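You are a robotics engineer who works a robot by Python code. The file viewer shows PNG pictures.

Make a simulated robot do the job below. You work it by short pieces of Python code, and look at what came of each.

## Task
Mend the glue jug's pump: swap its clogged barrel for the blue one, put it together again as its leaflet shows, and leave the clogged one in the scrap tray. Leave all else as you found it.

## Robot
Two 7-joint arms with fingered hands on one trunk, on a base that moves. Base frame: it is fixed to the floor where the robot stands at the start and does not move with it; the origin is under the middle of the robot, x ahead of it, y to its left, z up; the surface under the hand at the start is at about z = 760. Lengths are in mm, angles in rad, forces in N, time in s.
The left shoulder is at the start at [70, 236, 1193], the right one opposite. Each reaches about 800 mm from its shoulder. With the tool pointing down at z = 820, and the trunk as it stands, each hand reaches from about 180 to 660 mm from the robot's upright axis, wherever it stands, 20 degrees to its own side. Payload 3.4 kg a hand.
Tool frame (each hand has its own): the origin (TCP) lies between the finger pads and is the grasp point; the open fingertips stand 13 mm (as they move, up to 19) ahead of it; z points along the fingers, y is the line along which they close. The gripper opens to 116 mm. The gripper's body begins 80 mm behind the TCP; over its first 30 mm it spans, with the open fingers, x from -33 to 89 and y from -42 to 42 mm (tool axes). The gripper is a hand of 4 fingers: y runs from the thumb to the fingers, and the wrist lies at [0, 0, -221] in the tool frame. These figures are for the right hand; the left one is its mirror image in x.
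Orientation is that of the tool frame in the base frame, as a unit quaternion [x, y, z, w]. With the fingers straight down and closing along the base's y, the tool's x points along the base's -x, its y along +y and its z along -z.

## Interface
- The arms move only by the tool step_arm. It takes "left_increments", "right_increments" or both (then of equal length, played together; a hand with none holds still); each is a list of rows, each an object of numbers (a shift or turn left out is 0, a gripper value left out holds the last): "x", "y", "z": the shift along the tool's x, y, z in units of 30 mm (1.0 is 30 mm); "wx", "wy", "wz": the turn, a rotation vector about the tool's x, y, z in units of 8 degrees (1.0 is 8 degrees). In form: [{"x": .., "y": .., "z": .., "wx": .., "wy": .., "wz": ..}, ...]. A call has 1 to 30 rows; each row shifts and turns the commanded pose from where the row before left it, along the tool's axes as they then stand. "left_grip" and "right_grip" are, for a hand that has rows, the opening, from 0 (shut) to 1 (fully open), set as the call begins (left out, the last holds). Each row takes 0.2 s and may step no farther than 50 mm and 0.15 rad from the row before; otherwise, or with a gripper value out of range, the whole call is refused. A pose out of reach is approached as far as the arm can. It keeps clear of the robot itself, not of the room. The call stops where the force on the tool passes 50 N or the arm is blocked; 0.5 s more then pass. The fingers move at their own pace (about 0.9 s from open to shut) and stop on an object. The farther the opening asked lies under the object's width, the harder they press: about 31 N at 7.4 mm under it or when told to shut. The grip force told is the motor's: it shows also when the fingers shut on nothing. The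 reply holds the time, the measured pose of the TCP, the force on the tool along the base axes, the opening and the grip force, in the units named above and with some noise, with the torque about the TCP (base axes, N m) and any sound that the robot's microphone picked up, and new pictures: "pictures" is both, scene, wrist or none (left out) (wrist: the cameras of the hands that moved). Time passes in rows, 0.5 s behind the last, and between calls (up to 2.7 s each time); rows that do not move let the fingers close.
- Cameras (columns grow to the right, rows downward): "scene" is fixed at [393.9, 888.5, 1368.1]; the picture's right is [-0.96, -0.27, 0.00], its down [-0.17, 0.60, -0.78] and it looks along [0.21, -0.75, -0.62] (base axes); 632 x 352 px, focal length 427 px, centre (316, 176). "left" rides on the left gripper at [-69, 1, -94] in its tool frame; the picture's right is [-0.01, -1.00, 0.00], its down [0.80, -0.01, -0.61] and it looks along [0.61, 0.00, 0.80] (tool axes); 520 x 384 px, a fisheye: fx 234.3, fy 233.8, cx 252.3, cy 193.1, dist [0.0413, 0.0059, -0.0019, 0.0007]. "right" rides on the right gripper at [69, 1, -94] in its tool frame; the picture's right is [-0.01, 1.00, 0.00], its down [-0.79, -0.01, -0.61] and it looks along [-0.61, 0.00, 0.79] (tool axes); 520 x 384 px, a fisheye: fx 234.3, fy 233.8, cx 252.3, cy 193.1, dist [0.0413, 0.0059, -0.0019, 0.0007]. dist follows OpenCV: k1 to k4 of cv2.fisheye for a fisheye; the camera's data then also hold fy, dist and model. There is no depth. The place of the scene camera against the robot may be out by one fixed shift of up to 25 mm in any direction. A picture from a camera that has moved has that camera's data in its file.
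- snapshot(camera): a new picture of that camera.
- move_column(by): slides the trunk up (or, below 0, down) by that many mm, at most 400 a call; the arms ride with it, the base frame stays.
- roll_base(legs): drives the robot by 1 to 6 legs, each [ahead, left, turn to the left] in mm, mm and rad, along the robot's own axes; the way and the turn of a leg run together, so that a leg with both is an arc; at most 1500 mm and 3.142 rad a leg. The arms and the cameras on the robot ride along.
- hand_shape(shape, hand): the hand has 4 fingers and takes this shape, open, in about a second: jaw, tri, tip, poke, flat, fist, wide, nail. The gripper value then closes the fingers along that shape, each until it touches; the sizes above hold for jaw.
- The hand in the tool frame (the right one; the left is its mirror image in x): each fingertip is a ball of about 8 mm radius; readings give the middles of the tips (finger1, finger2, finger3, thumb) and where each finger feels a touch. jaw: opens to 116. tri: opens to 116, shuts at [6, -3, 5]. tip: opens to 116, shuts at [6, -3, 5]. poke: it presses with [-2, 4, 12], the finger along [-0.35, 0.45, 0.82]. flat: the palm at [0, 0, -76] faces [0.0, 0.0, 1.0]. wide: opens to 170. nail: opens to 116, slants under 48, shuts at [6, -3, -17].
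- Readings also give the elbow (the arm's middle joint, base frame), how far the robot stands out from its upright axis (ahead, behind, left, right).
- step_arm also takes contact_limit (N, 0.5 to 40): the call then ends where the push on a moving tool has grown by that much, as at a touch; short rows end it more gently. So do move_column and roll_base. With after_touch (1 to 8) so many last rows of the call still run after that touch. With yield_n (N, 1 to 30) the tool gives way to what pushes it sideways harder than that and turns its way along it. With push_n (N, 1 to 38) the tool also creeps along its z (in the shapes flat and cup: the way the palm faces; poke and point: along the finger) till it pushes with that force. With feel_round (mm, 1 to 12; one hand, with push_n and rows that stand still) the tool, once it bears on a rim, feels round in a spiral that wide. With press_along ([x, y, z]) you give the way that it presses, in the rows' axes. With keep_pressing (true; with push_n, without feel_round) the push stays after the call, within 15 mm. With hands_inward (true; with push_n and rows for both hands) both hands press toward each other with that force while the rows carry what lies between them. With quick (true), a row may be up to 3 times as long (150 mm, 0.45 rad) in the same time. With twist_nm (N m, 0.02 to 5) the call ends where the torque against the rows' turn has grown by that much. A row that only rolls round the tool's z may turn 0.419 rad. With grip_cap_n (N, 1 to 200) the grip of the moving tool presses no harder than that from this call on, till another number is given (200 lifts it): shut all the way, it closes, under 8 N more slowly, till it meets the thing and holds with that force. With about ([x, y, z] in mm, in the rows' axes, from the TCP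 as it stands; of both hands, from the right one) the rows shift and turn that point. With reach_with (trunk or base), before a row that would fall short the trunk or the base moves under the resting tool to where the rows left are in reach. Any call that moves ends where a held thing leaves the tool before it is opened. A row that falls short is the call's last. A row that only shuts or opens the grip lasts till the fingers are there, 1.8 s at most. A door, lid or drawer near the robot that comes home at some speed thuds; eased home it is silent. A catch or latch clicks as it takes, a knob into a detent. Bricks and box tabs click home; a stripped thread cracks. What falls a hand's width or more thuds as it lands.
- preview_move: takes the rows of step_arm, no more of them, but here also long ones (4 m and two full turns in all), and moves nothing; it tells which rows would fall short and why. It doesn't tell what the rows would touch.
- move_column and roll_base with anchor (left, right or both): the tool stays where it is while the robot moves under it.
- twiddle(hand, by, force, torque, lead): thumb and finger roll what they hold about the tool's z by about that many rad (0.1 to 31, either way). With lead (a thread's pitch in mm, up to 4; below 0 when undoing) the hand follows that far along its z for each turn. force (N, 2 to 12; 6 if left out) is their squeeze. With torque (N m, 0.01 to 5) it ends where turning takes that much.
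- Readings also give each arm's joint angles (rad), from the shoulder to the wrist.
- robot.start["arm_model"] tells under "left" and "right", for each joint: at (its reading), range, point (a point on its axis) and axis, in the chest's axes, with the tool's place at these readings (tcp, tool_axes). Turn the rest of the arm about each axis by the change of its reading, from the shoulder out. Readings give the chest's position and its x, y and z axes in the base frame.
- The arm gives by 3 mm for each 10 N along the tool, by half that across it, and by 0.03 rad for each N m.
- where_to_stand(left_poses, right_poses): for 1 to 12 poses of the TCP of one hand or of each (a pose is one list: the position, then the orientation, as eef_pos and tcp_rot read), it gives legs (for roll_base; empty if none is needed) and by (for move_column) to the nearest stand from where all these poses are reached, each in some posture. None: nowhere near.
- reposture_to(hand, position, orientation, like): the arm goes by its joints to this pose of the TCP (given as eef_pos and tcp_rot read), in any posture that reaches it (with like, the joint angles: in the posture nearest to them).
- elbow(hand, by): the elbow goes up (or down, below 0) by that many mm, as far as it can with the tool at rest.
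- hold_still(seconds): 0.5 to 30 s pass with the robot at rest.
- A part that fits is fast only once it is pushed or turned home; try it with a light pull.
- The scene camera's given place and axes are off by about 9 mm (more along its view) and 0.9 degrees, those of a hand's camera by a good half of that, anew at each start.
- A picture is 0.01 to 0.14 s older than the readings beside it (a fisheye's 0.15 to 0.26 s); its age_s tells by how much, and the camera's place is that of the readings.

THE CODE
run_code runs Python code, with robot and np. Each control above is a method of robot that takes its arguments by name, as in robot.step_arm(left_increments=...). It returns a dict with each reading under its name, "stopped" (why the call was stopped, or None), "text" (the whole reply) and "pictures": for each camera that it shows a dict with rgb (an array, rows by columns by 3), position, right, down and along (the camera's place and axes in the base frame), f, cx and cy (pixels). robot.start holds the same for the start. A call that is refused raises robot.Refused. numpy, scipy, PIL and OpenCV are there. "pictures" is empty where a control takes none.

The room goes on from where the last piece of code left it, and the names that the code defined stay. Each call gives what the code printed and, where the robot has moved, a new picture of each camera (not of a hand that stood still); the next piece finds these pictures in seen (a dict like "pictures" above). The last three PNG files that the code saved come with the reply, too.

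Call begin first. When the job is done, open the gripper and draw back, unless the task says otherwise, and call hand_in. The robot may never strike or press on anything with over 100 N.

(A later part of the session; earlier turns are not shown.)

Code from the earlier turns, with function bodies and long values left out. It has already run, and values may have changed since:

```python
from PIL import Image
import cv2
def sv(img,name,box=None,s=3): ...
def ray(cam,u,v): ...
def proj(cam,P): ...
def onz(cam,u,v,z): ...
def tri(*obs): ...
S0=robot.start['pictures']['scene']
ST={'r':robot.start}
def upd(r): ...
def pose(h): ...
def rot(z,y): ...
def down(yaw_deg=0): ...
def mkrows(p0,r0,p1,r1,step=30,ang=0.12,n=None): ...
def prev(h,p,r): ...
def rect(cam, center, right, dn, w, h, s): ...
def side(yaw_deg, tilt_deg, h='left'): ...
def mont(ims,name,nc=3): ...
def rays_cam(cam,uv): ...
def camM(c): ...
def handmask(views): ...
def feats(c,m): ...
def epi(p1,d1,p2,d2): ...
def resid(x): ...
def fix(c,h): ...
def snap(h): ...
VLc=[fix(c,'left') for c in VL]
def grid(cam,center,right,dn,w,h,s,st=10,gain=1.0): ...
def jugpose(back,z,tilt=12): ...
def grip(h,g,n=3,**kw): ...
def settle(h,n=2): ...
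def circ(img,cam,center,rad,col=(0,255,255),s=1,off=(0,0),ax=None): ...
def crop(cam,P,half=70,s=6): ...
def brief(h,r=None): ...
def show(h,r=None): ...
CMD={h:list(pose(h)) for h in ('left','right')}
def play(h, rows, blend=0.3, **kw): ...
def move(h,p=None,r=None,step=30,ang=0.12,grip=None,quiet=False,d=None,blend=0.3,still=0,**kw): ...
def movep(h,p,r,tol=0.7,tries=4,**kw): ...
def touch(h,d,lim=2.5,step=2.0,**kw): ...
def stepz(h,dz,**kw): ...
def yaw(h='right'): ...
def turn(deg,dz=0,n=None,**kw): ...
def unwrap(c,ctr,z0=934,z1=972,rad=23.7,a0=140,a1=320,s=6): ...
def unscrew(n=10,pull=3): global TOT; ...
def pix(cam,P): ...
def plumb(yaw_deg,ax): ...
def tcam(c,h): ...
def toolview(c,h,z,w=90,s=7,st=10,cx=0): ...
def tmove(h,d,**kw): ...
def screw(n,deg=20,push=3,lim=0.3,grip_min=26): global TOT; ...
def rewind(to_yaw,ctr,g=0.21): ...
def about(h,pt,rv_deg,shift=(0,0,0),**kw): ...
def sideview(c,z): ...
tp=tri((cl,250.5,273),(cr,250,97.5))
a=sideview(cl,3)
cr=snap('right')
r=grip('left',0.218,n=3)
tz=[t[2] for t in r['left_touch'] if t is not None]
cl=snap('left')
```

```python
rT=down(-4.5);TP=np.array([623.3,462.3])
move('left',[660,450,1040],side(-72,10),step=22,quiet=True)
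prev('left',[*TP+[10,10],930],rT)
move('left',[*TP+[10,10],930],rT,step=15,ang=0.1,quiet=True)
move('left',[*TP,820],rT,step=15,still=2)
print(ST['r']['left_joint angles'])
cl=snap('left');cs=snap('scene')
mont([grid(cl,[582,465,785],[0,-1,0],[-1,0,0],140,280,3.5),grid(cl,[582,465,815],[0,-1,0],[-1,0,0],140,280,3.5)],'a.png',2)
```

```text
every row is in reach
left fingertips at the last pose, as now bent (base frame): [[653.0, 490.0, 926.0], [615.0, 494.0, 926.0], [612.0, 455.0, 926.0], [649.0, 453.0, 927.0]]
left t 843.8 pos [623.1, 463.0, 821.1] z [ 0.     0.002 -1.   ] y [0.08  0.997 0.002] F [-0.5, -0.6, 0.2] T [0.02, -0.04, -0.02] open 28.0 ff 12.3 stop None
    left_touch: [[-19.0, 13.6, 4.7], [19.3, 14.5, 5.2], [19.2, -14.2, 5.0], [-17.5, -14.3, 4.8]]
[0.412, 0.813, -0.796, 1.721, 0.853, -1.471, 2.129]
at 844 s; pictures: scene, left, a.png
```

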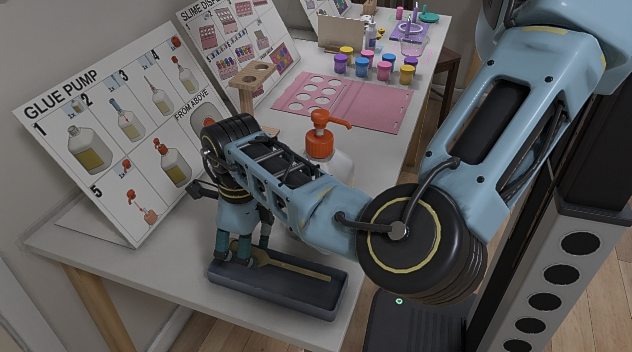

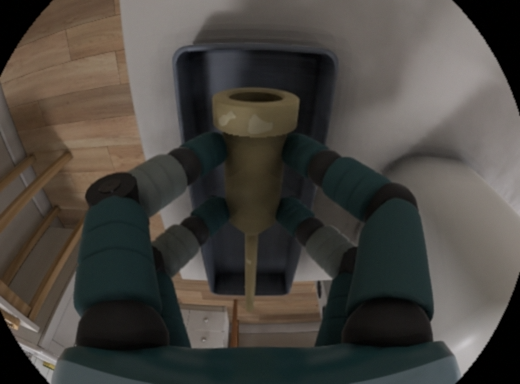

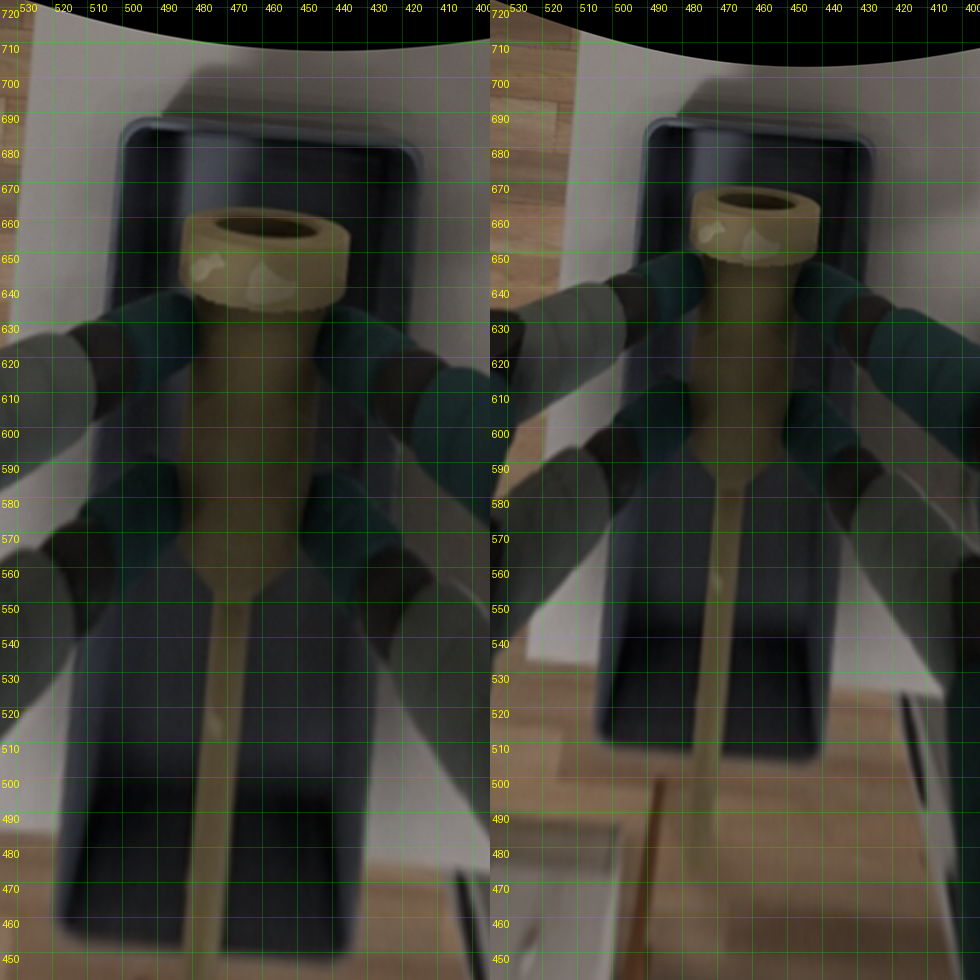

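```python
r=touch('left',[0,0,-20],2.0,2.5)
if not r['stopped']: r=touch('left',[0,0,-22],2.0,1.0)
settle('left',3);brief('left');print(ST['r'].get('left_touch'))
```

```text
left t 845.9 pos [622.6, 462.8, 801.0] z [ 0.     0.002 -1.   ] y [0.08  0.997 0.002] F [0.2, 1.0, 0.2] T [0.01, 0.0, -0.01] open 28.0 ff 12.0 stop None
    left_touch: [[-19.8, 13.8, 5.1], [18.8, 13.5, 5.5], [18.8, -13.7, 4.9], [-18.4, -13.8, 4.5]]
left t 849.0 pos [622.8, 462.8, 790.4] z [ 0.  0. -1.] y [0.08  0.997 0.   ] F [0.6, -0.4, 0.6] T [-0.01, -0.02, 0.02] open 27.5 ff 10.1 stop stopped in row 13 (left hand): the force on the tool changed by as much as was asked; the commanded pose now lies on the row's line, as far along as the tool got
    left_touch: [[-18.8, 13.1, 5.0], [19.1, 13.1, 4.2], [18.8, -14.1, 5.2], [-18.6, -14.1, 5.5]]
849.6 [622.7, 462.9, 790.4] F [-0.04, -0.35, 0.79] T [0.01, -0.04, -0.01] op 27.8 9.8 
[[-18.7, 13.4, 5.0], [19.0, 13.8, 4.7], [19.6, -14.1, 4.7], [-18.2, -14.3, 4.4]]
at 850 s; pictures: scene, left
```

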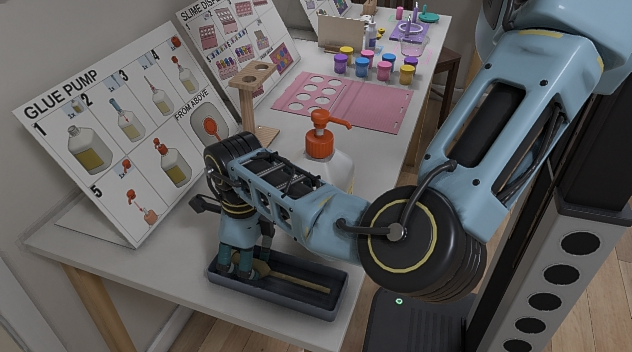

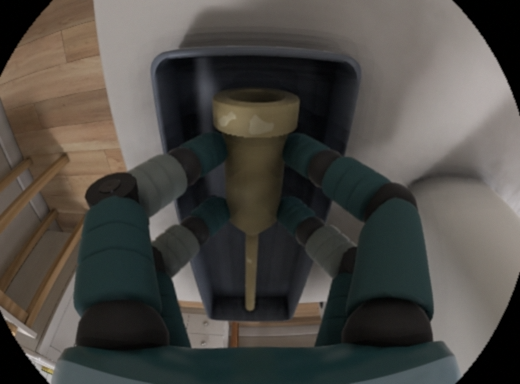

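```python
grip('left',0.28,n=3);grip('left',0.335,n=3)
CMD['left']=list(pose('left'))
move('left',d=[0,0,40],step=5,contact_limit=3)
move('left',d=[0,0,90],step=15,grip=0.8,still=3)
cl=snap('left')
Image.fromarray(grid(cl,[582,465,778],[0,-1,0],[-1,0,0],140,280,3.5,gain=1.5)).save('a.png')
```

```text
left t 850.6 pos [622.6, 463.1, 790.2] z [ 0.     0.002 -1.   ] y [0.08  0.997 0.002] F [-0.9, 0.4, 0.0] T [0.01, 0.0, -0.01] open 31.7 ff 0.1 stop None
    tips [[-19.4, 21.7, 3.8], [19.3, 21.9, 2.3], [18.9, -21.6, 4.0], [-18.1, -22.0, 4.0]]
left t 851.7 pos [622.7, 463.0, 790.1] z [ 0.     0.002 -1.   ] y [0.08  0.997 0.002] F [-0.1, 0.1, 0.1] T [-0.04, -0.01, 0.02] open 38.6 ff 0.0 stop None
    tips [[-18.9, 26.7, 4.9], [19.0, 27.1, 3.7], [19.5, -27.3, 5.7], [-18.0, -26.5, 4.8]]
left t 853.8 pos [622.9, 463.8, 830.6] z [ 0.     0.002 -1.   ] y [0.08  0.997 0.002] F [0.5, -0.2, -0.4] T [-0.02, -0.03, -0.02] open 38.7 ff 0.1 stop None
left t 855.7 pos [621.4, 463.5, 920.6] z [ 0.     0.002 -1.   ] y [0.08  0.997 0.002] F [-0.3, 0.2, 0.0] T [0.02, 0.01, 0.01] open 93.0 ff 0.0 stop None
at 856 s; pictures: scene, left, a.png
```

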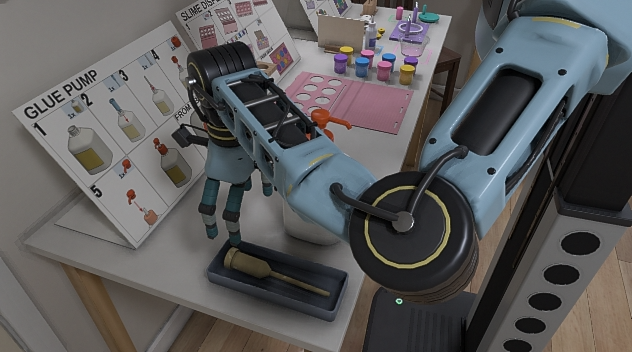

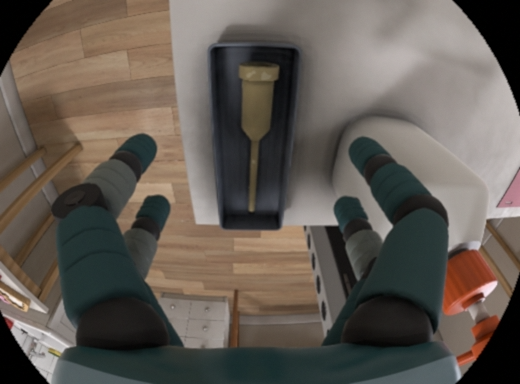

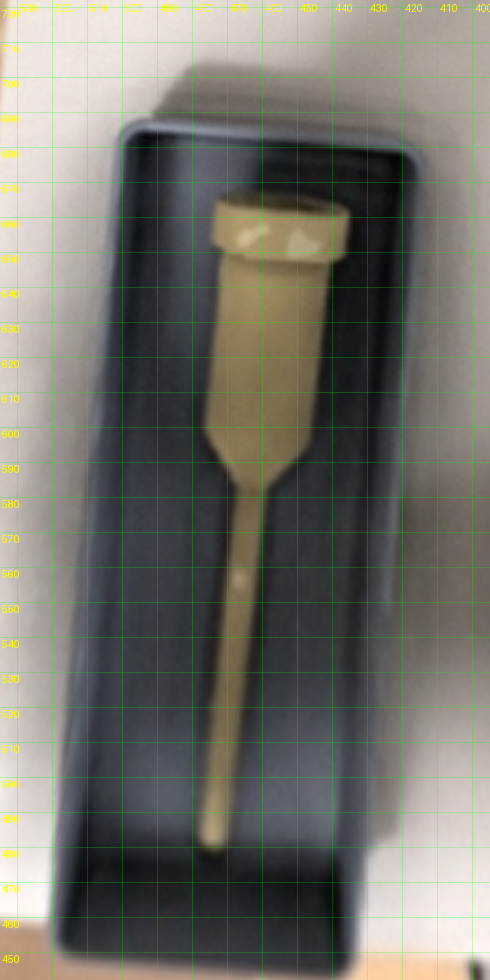

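```python
move('left',[620,560,1000],down(0),quiet=True,grip=1.0)
move('left',[560,640,1120],down(0),quiet=True)
move('right',[640,120,1180],down(40),grip=1.0)
r=upd(robot.roll_base(legs=[[-190,-170,0]]));print(r['robot x, y, heading'],r['stopped'])
r=upd(robot.hold_still(seconds=3));show('left');show('right')
cs=snap('scene')
mont([cv2.resize(x[20:345,0:430],None,fx=2.2,fy=2.2,interpolation=cv2.INTER_CUBIC) for x in (S0['rgb'],cs['rgb'])],'a.png',2)
mont([cv2.resize(x[95:180,285:370],None,fx=8,fy=8,interpolation=cv2.INTER_CUBIC) for x in (S0['rgb'],cs['rgb'])],'b.png',2)
```

```text
right t 862.3 pos [641.0, 121.4, 1180.4] z [-0.003  0.003 -1.   ] y [-0.64   0.769  0.004] F [-0.4, -0.8, -0.4] T [-0.02, -0.02, -0.01] open 115.5 ff 0.1 stop None
[10.0, 34.1, 0.004] None
left t 868.0 pos [368.7, 472.2, 1119.9] z [-0.002  0.    -1.   ] y [0. 1. 0.] F [0.4, 0.0, 0.0] T [-0.01, 0.03, 0.02] open 116.0 ff 0.1 stop None
right t 868.0 pos [449.6, -46.9, 1180.4] z [-0.003  0.001 -1.   ] y [-0.643  0.766  0.003] F [1.2, 0.3, -0.3] T [0.0, 0.01, 0.02] open 115.5 ff 0.0 stop None
at 868 s; pictures: scene, right, left, a.png, b.png
```

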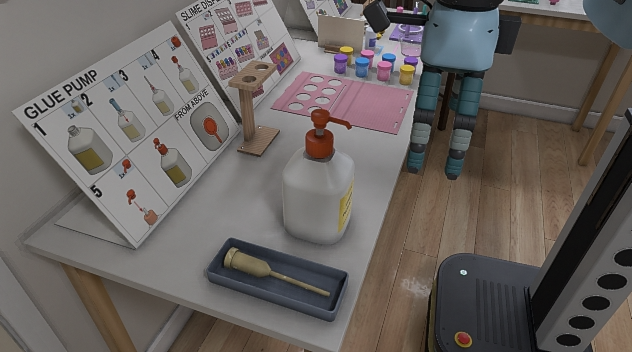

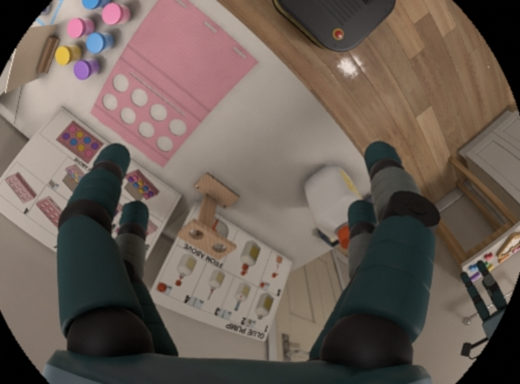

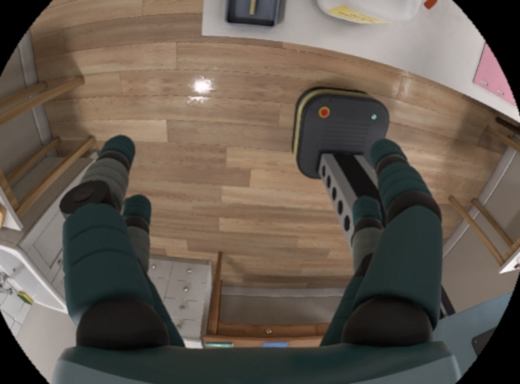

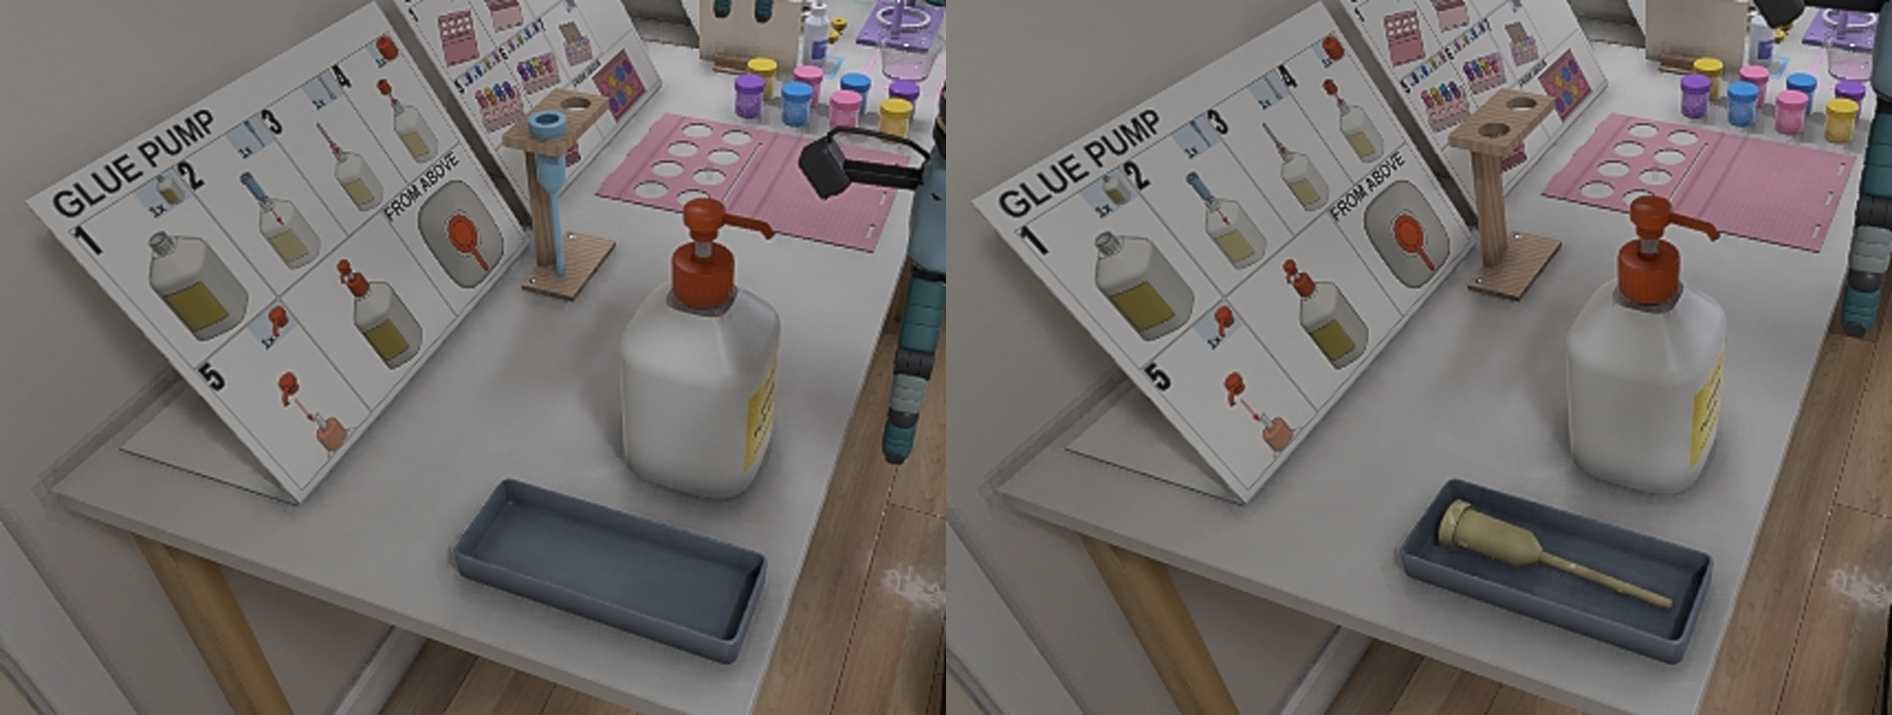

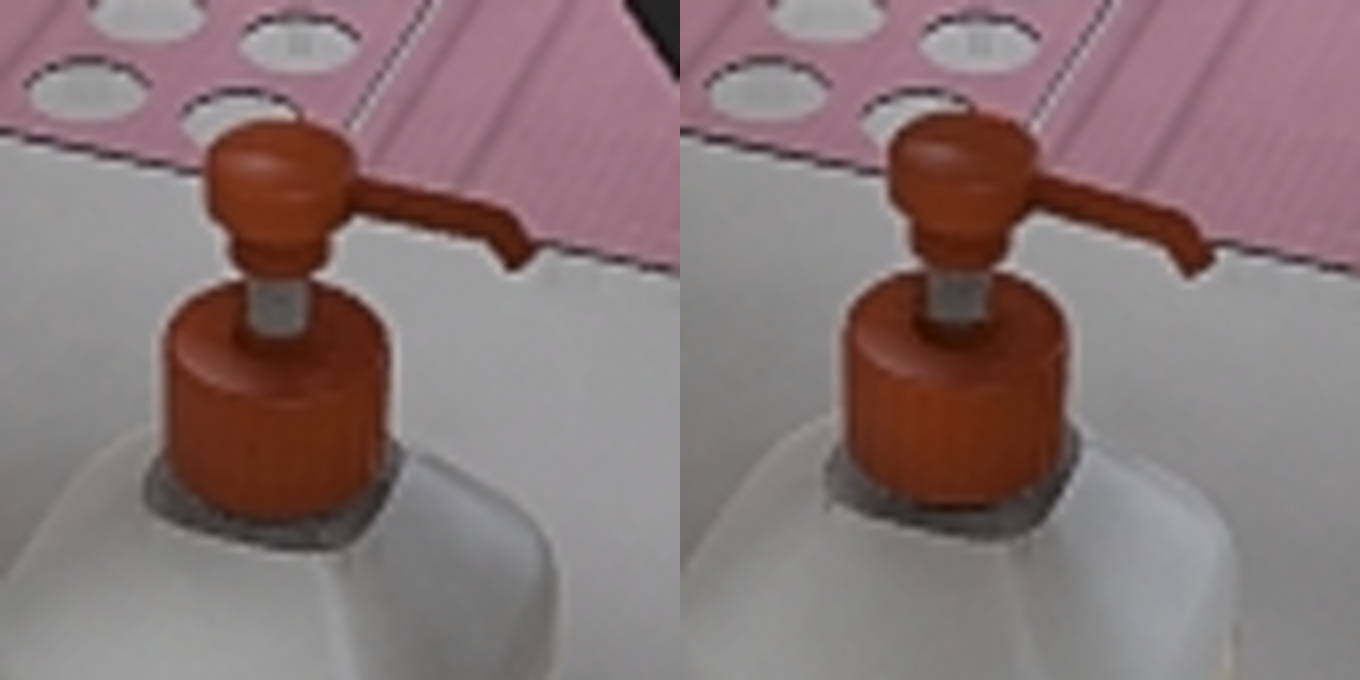

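```python
r=upd(robot.roll_base(legs=[[180,165,0]]));print(r['robot x, y, heading'],r['stopped'])
for h in CMD: CMD[h]=list(pose(h))
move('left',[555,520,1000],side(-90,10),quiet=True)
move('left',[549,400,928],side(-94.5,-9),still=4)
cl=snap('left')
mont([grid(VLc[-1],[525,309,985],[-1,0,0],[0,0,-1],110,90,8),grid(cl,[525,305,985],[-1,0,0],[0,0,-1],110,90,8)],'a.png',2)
```

```text
[183.3, 202.3, 0.004] None
left t 875.0 pos [553.6, 538.4, 1017.2] z [ 0.151 -0.922 -0.355] y [ 0.964  0.216 -0.153] F [-0.6, 0.4, 0.4] T [-0.02, 0.03, -0.02] open 116.0 ff 0.1 stop None
    left hand out of reach, approached as far as the arm can: row 1 (row 1: joint 5 at its end (1 is at the shoulder); short by 26.0 mm and 0.087 rad)
at 875 s; pictures: scene, right, left, a.png
```

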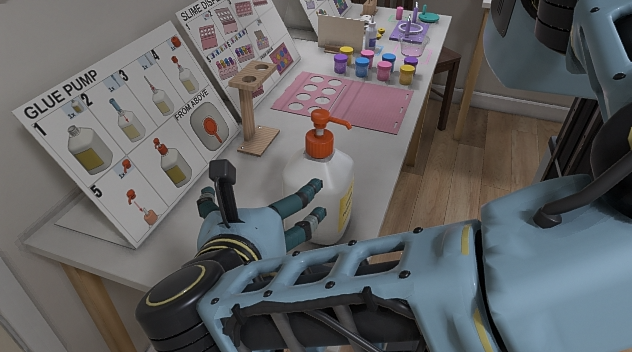

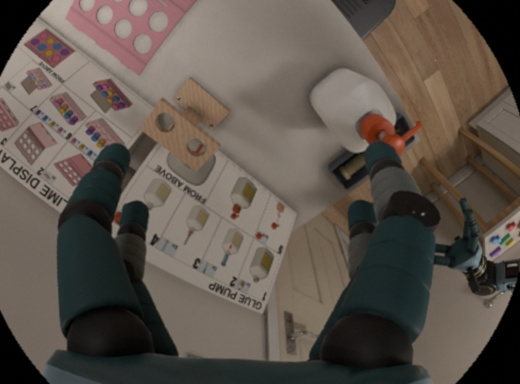

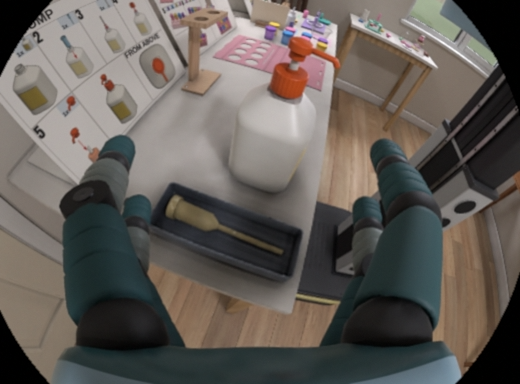

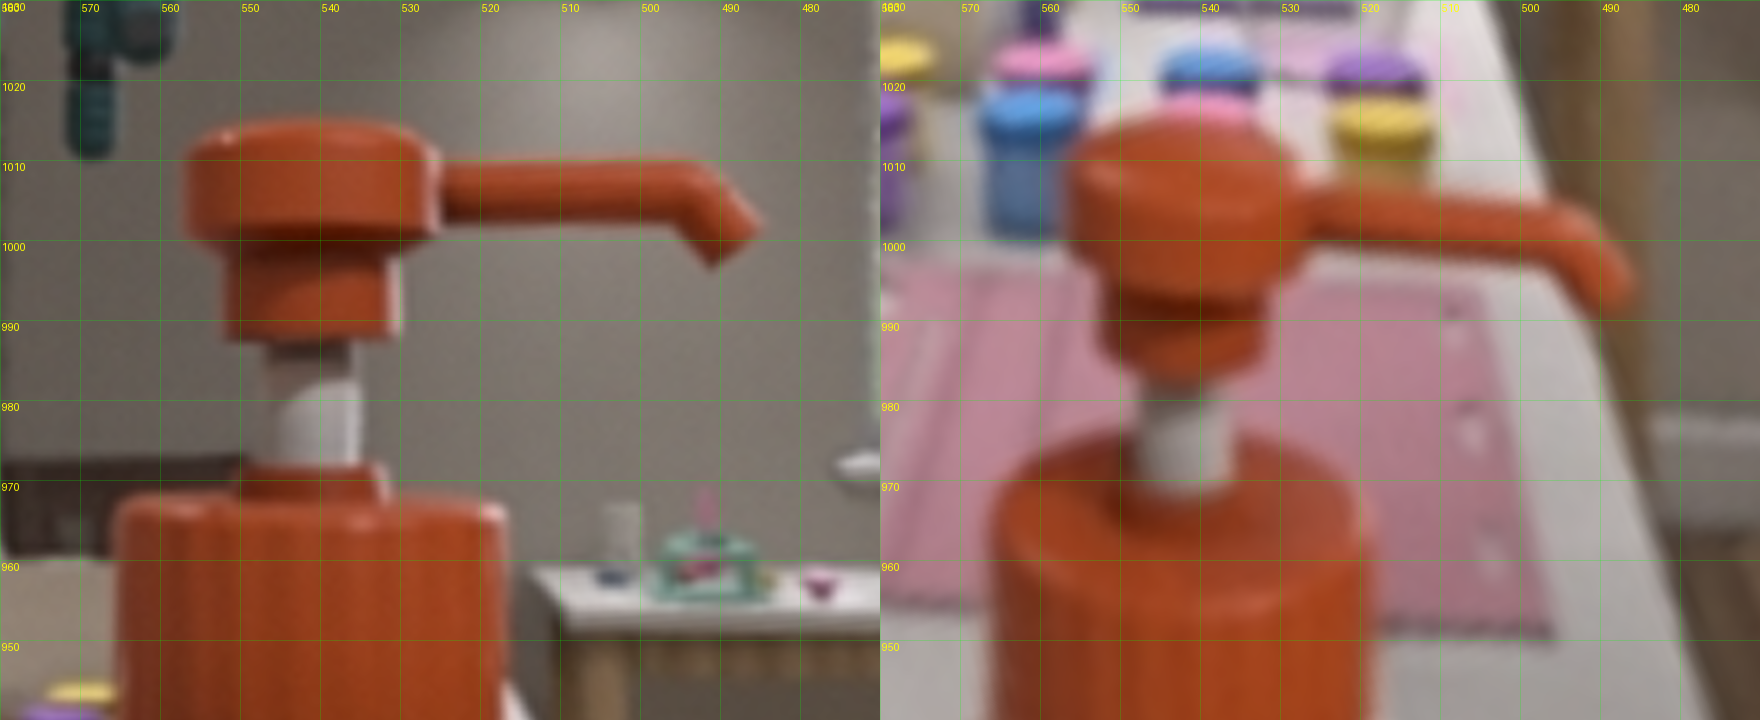

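```python
print(ST['r']['left_joint angles'],ST['r']['left_elbow'])
r=upd(robot.elbow(hand='left',by=-120));print(r['left_joint angles'],r['left_elbow'],r['stopped'])
CMD['left']=list(pose('left'))
prev('left',[549,420,930],side(-90,-8))
```

```text
[1.405, 1.644, -1.934, 1.632, 2.869, -1.267, -0.3] [256.7, 710.4, 1248.8]
[1.831, 1.674, -2.313, 1.637, 2.813, -1.283, -0.251] [247.5, 711.3, 1238.5] None
left hand would fall short: row 1, 2, 3 (row 1: joint 3, 5 at its end (1 is at the shoulder); short by 37.0 mm and 0.14 rad; another posture of the arm reaches the last pose; with reach_with the robot looks for a place from which the rows are in reach)
left fingertips at the last pose, as now bent (base frame): [[616.0, 419.0, 950.0], [616.0, 415.0, 912.0], [484.0, 413.0, 912.0], [484.0, 418.0, 949.0]]
at 877 s; pictures: scene
```

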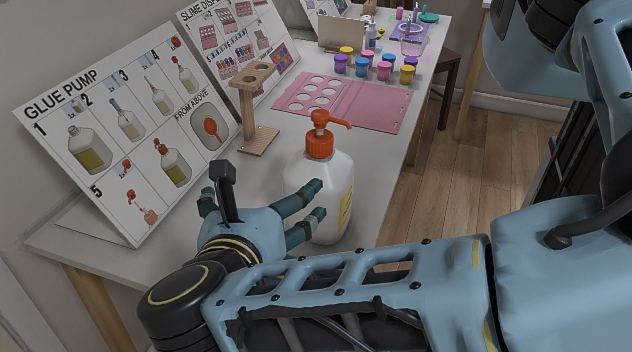

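```python
r=upd(robot.move_column(by=60))
r=upd(robot.roll_base(legs=[[-260,0,0]]));print(r['robot x, y, heading'],r['stopped'])
b=np.array(r['robot x, y, heading'][:2])
tgt=[float(b[0]+355),float(b[1]+318),1060.]
r=upd(robot.reposture_to(hand='left',position=tgt,orientation=[float(v) for v in side(-90,10).as_quat()],like=[-0.143,0.791,0.225,1.424,2.171,-1.817,-0.131]))
show('left');print(r['left_joint angles'],r['left_elbow'])
```

```text
[-66.2, 196.5, 0.007] None
left t 884.1 pos [289.0, 513.4, 1059.2] z [ 0.    -0.985 -0.171] y [1. 0. 0.] F [0.5, -0.6, 0.1] T [0.0, -0.01, 0.0] open 116.0 ff 0.0 stop None
[-0.141, 0.789, 0.255, 1.459, 2.18, -1.822, -0.086] [-0.4, 632.8, 1131.0]
at 884 s; pictures: scene, right, left
```

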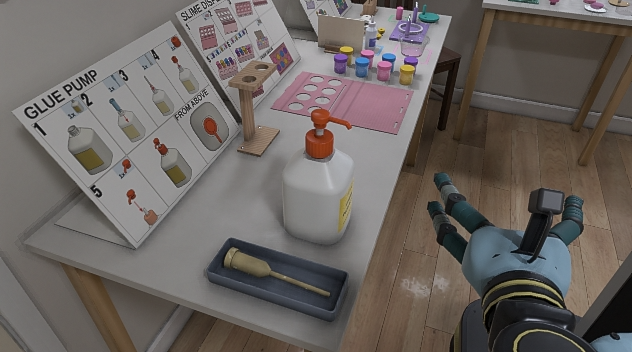

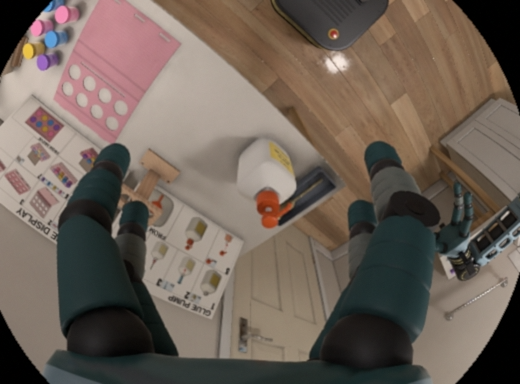

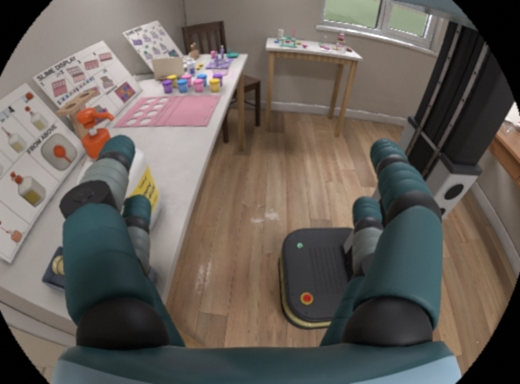

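```python
r=upd(robot.roll_base(legs=[[255,0,0]]));print(r['robot x, y, heading'],r['stopped'])
r=upd(robot.move_column(by=-60))
for h in CMD: CMD[h]=list(pose(h))
move('left',[549,402,930],side(-90,-9),still=4)
cl=snap('left')
mont([grid(VLc[-1],[525,309,985],[-1,0,0],[0,0,-1],110,90,8),grid(cl,[525,305,985],[-1,0,0],[0,0,-1],110,90,8)],'a.png',2)
```

```text
[181.3, 198.6, -0.002] None
left t 890.4 pos [551.0, 400.4, 928.1] z [ 0.    -0.988  0.156] y [ 1.    -0.    -0.002] F [-0.4, 0.9, 0.5] T [-0.01, 0.01, 0.0] open 116.0 ff 0.0 stop None
at 890 s; pictures: scene, right, left, a.png
```

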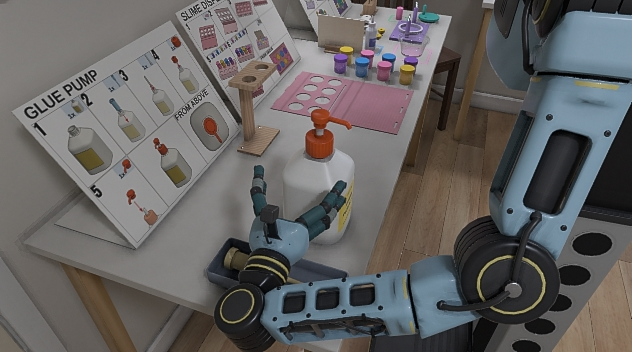

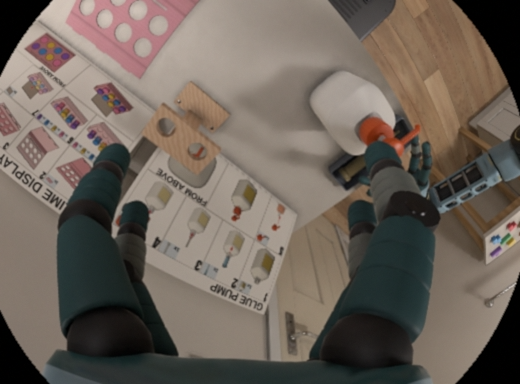

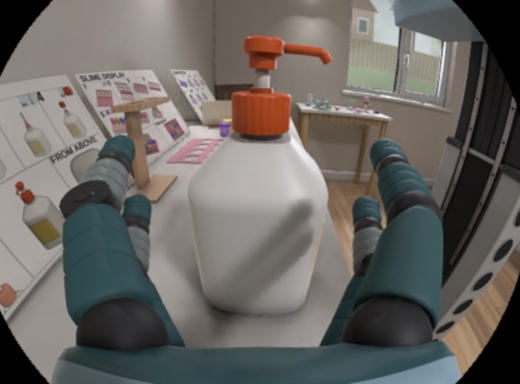

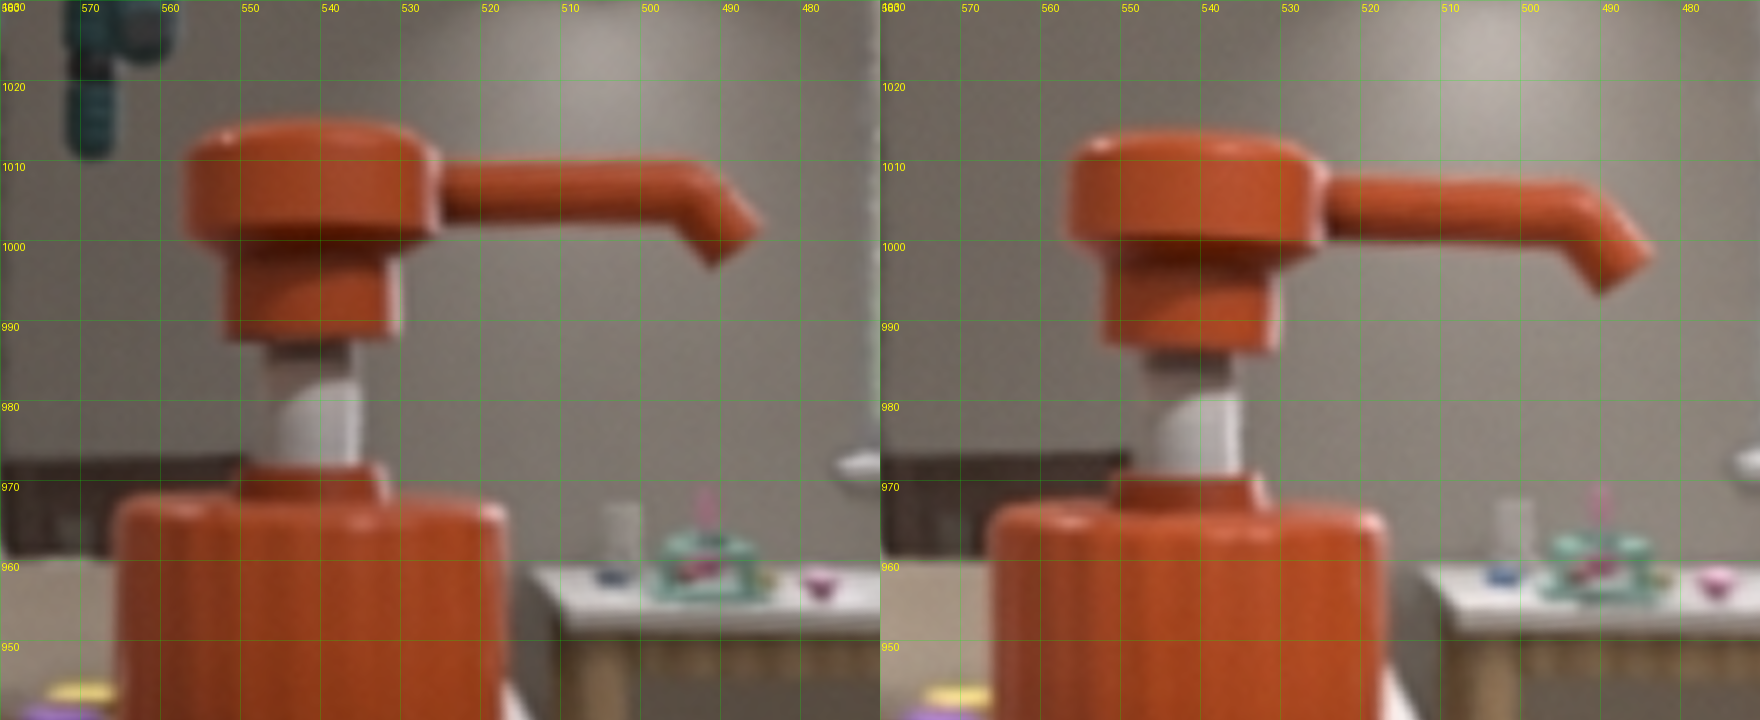

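```python
move('left',[555,520,1020],side(-90,10))
r=upd(robot.roll_base(legs=[[-230,0,0]]));print(r['robot x, y, heading'],r['stopped'])
r=upd(robot.hold_still(seconds=2));show('left');show('right')
```

```text
left t 892.6 pos [556.6, 519.6, 1018.9] z [ 0.005 -0.985 -0.17 ] y [1.    0.005 0.001] F [0.0, 0.1, -0.2] T [-0.02, -0.02, 0.01] open 116.0 ff 0.2 stop None
[-47.6, 199.7, 0.005] None
left t 897.1 pos [327.0, 520.6, 1017.9] z [ 0.006 -0.986 -0.169] y [1.    0.006 0.001] F [-0.5, -0.2, 0.0] T [-0.01, -0.02, 0.03] open 116.0 ff 0.2 stop None
right t 897.1 pos [393.6, 115.4, 1181.0] z [-0.004  0.001 -1.   ] y [-0.641  0.767  0.003] F [-0.6, -0.3, 0.0] T [0.01, 0.0, 0.02] open 115.5 ff 0.0 stop None
at 897 s; pictures: scene, right, left
```

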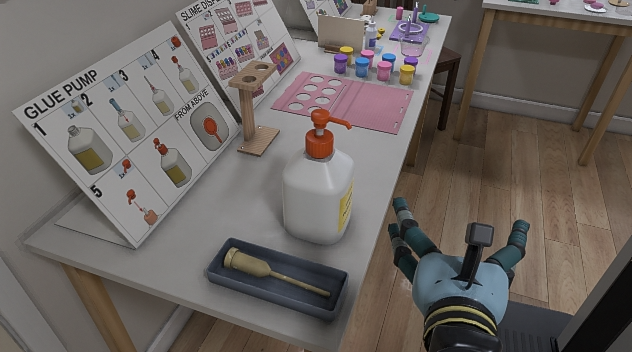

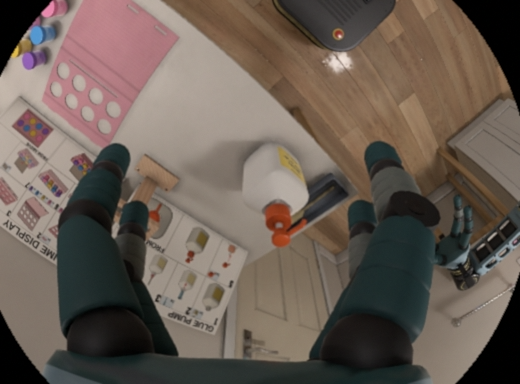

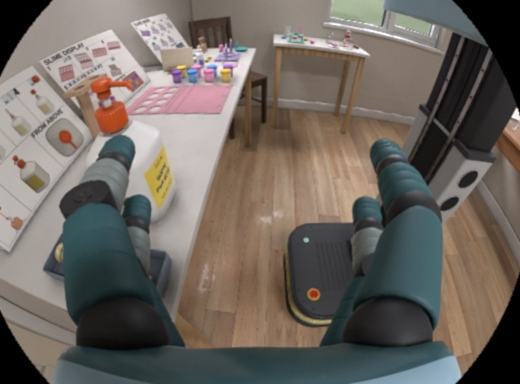

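Request:
hand_in()

```text
Handed in.
```

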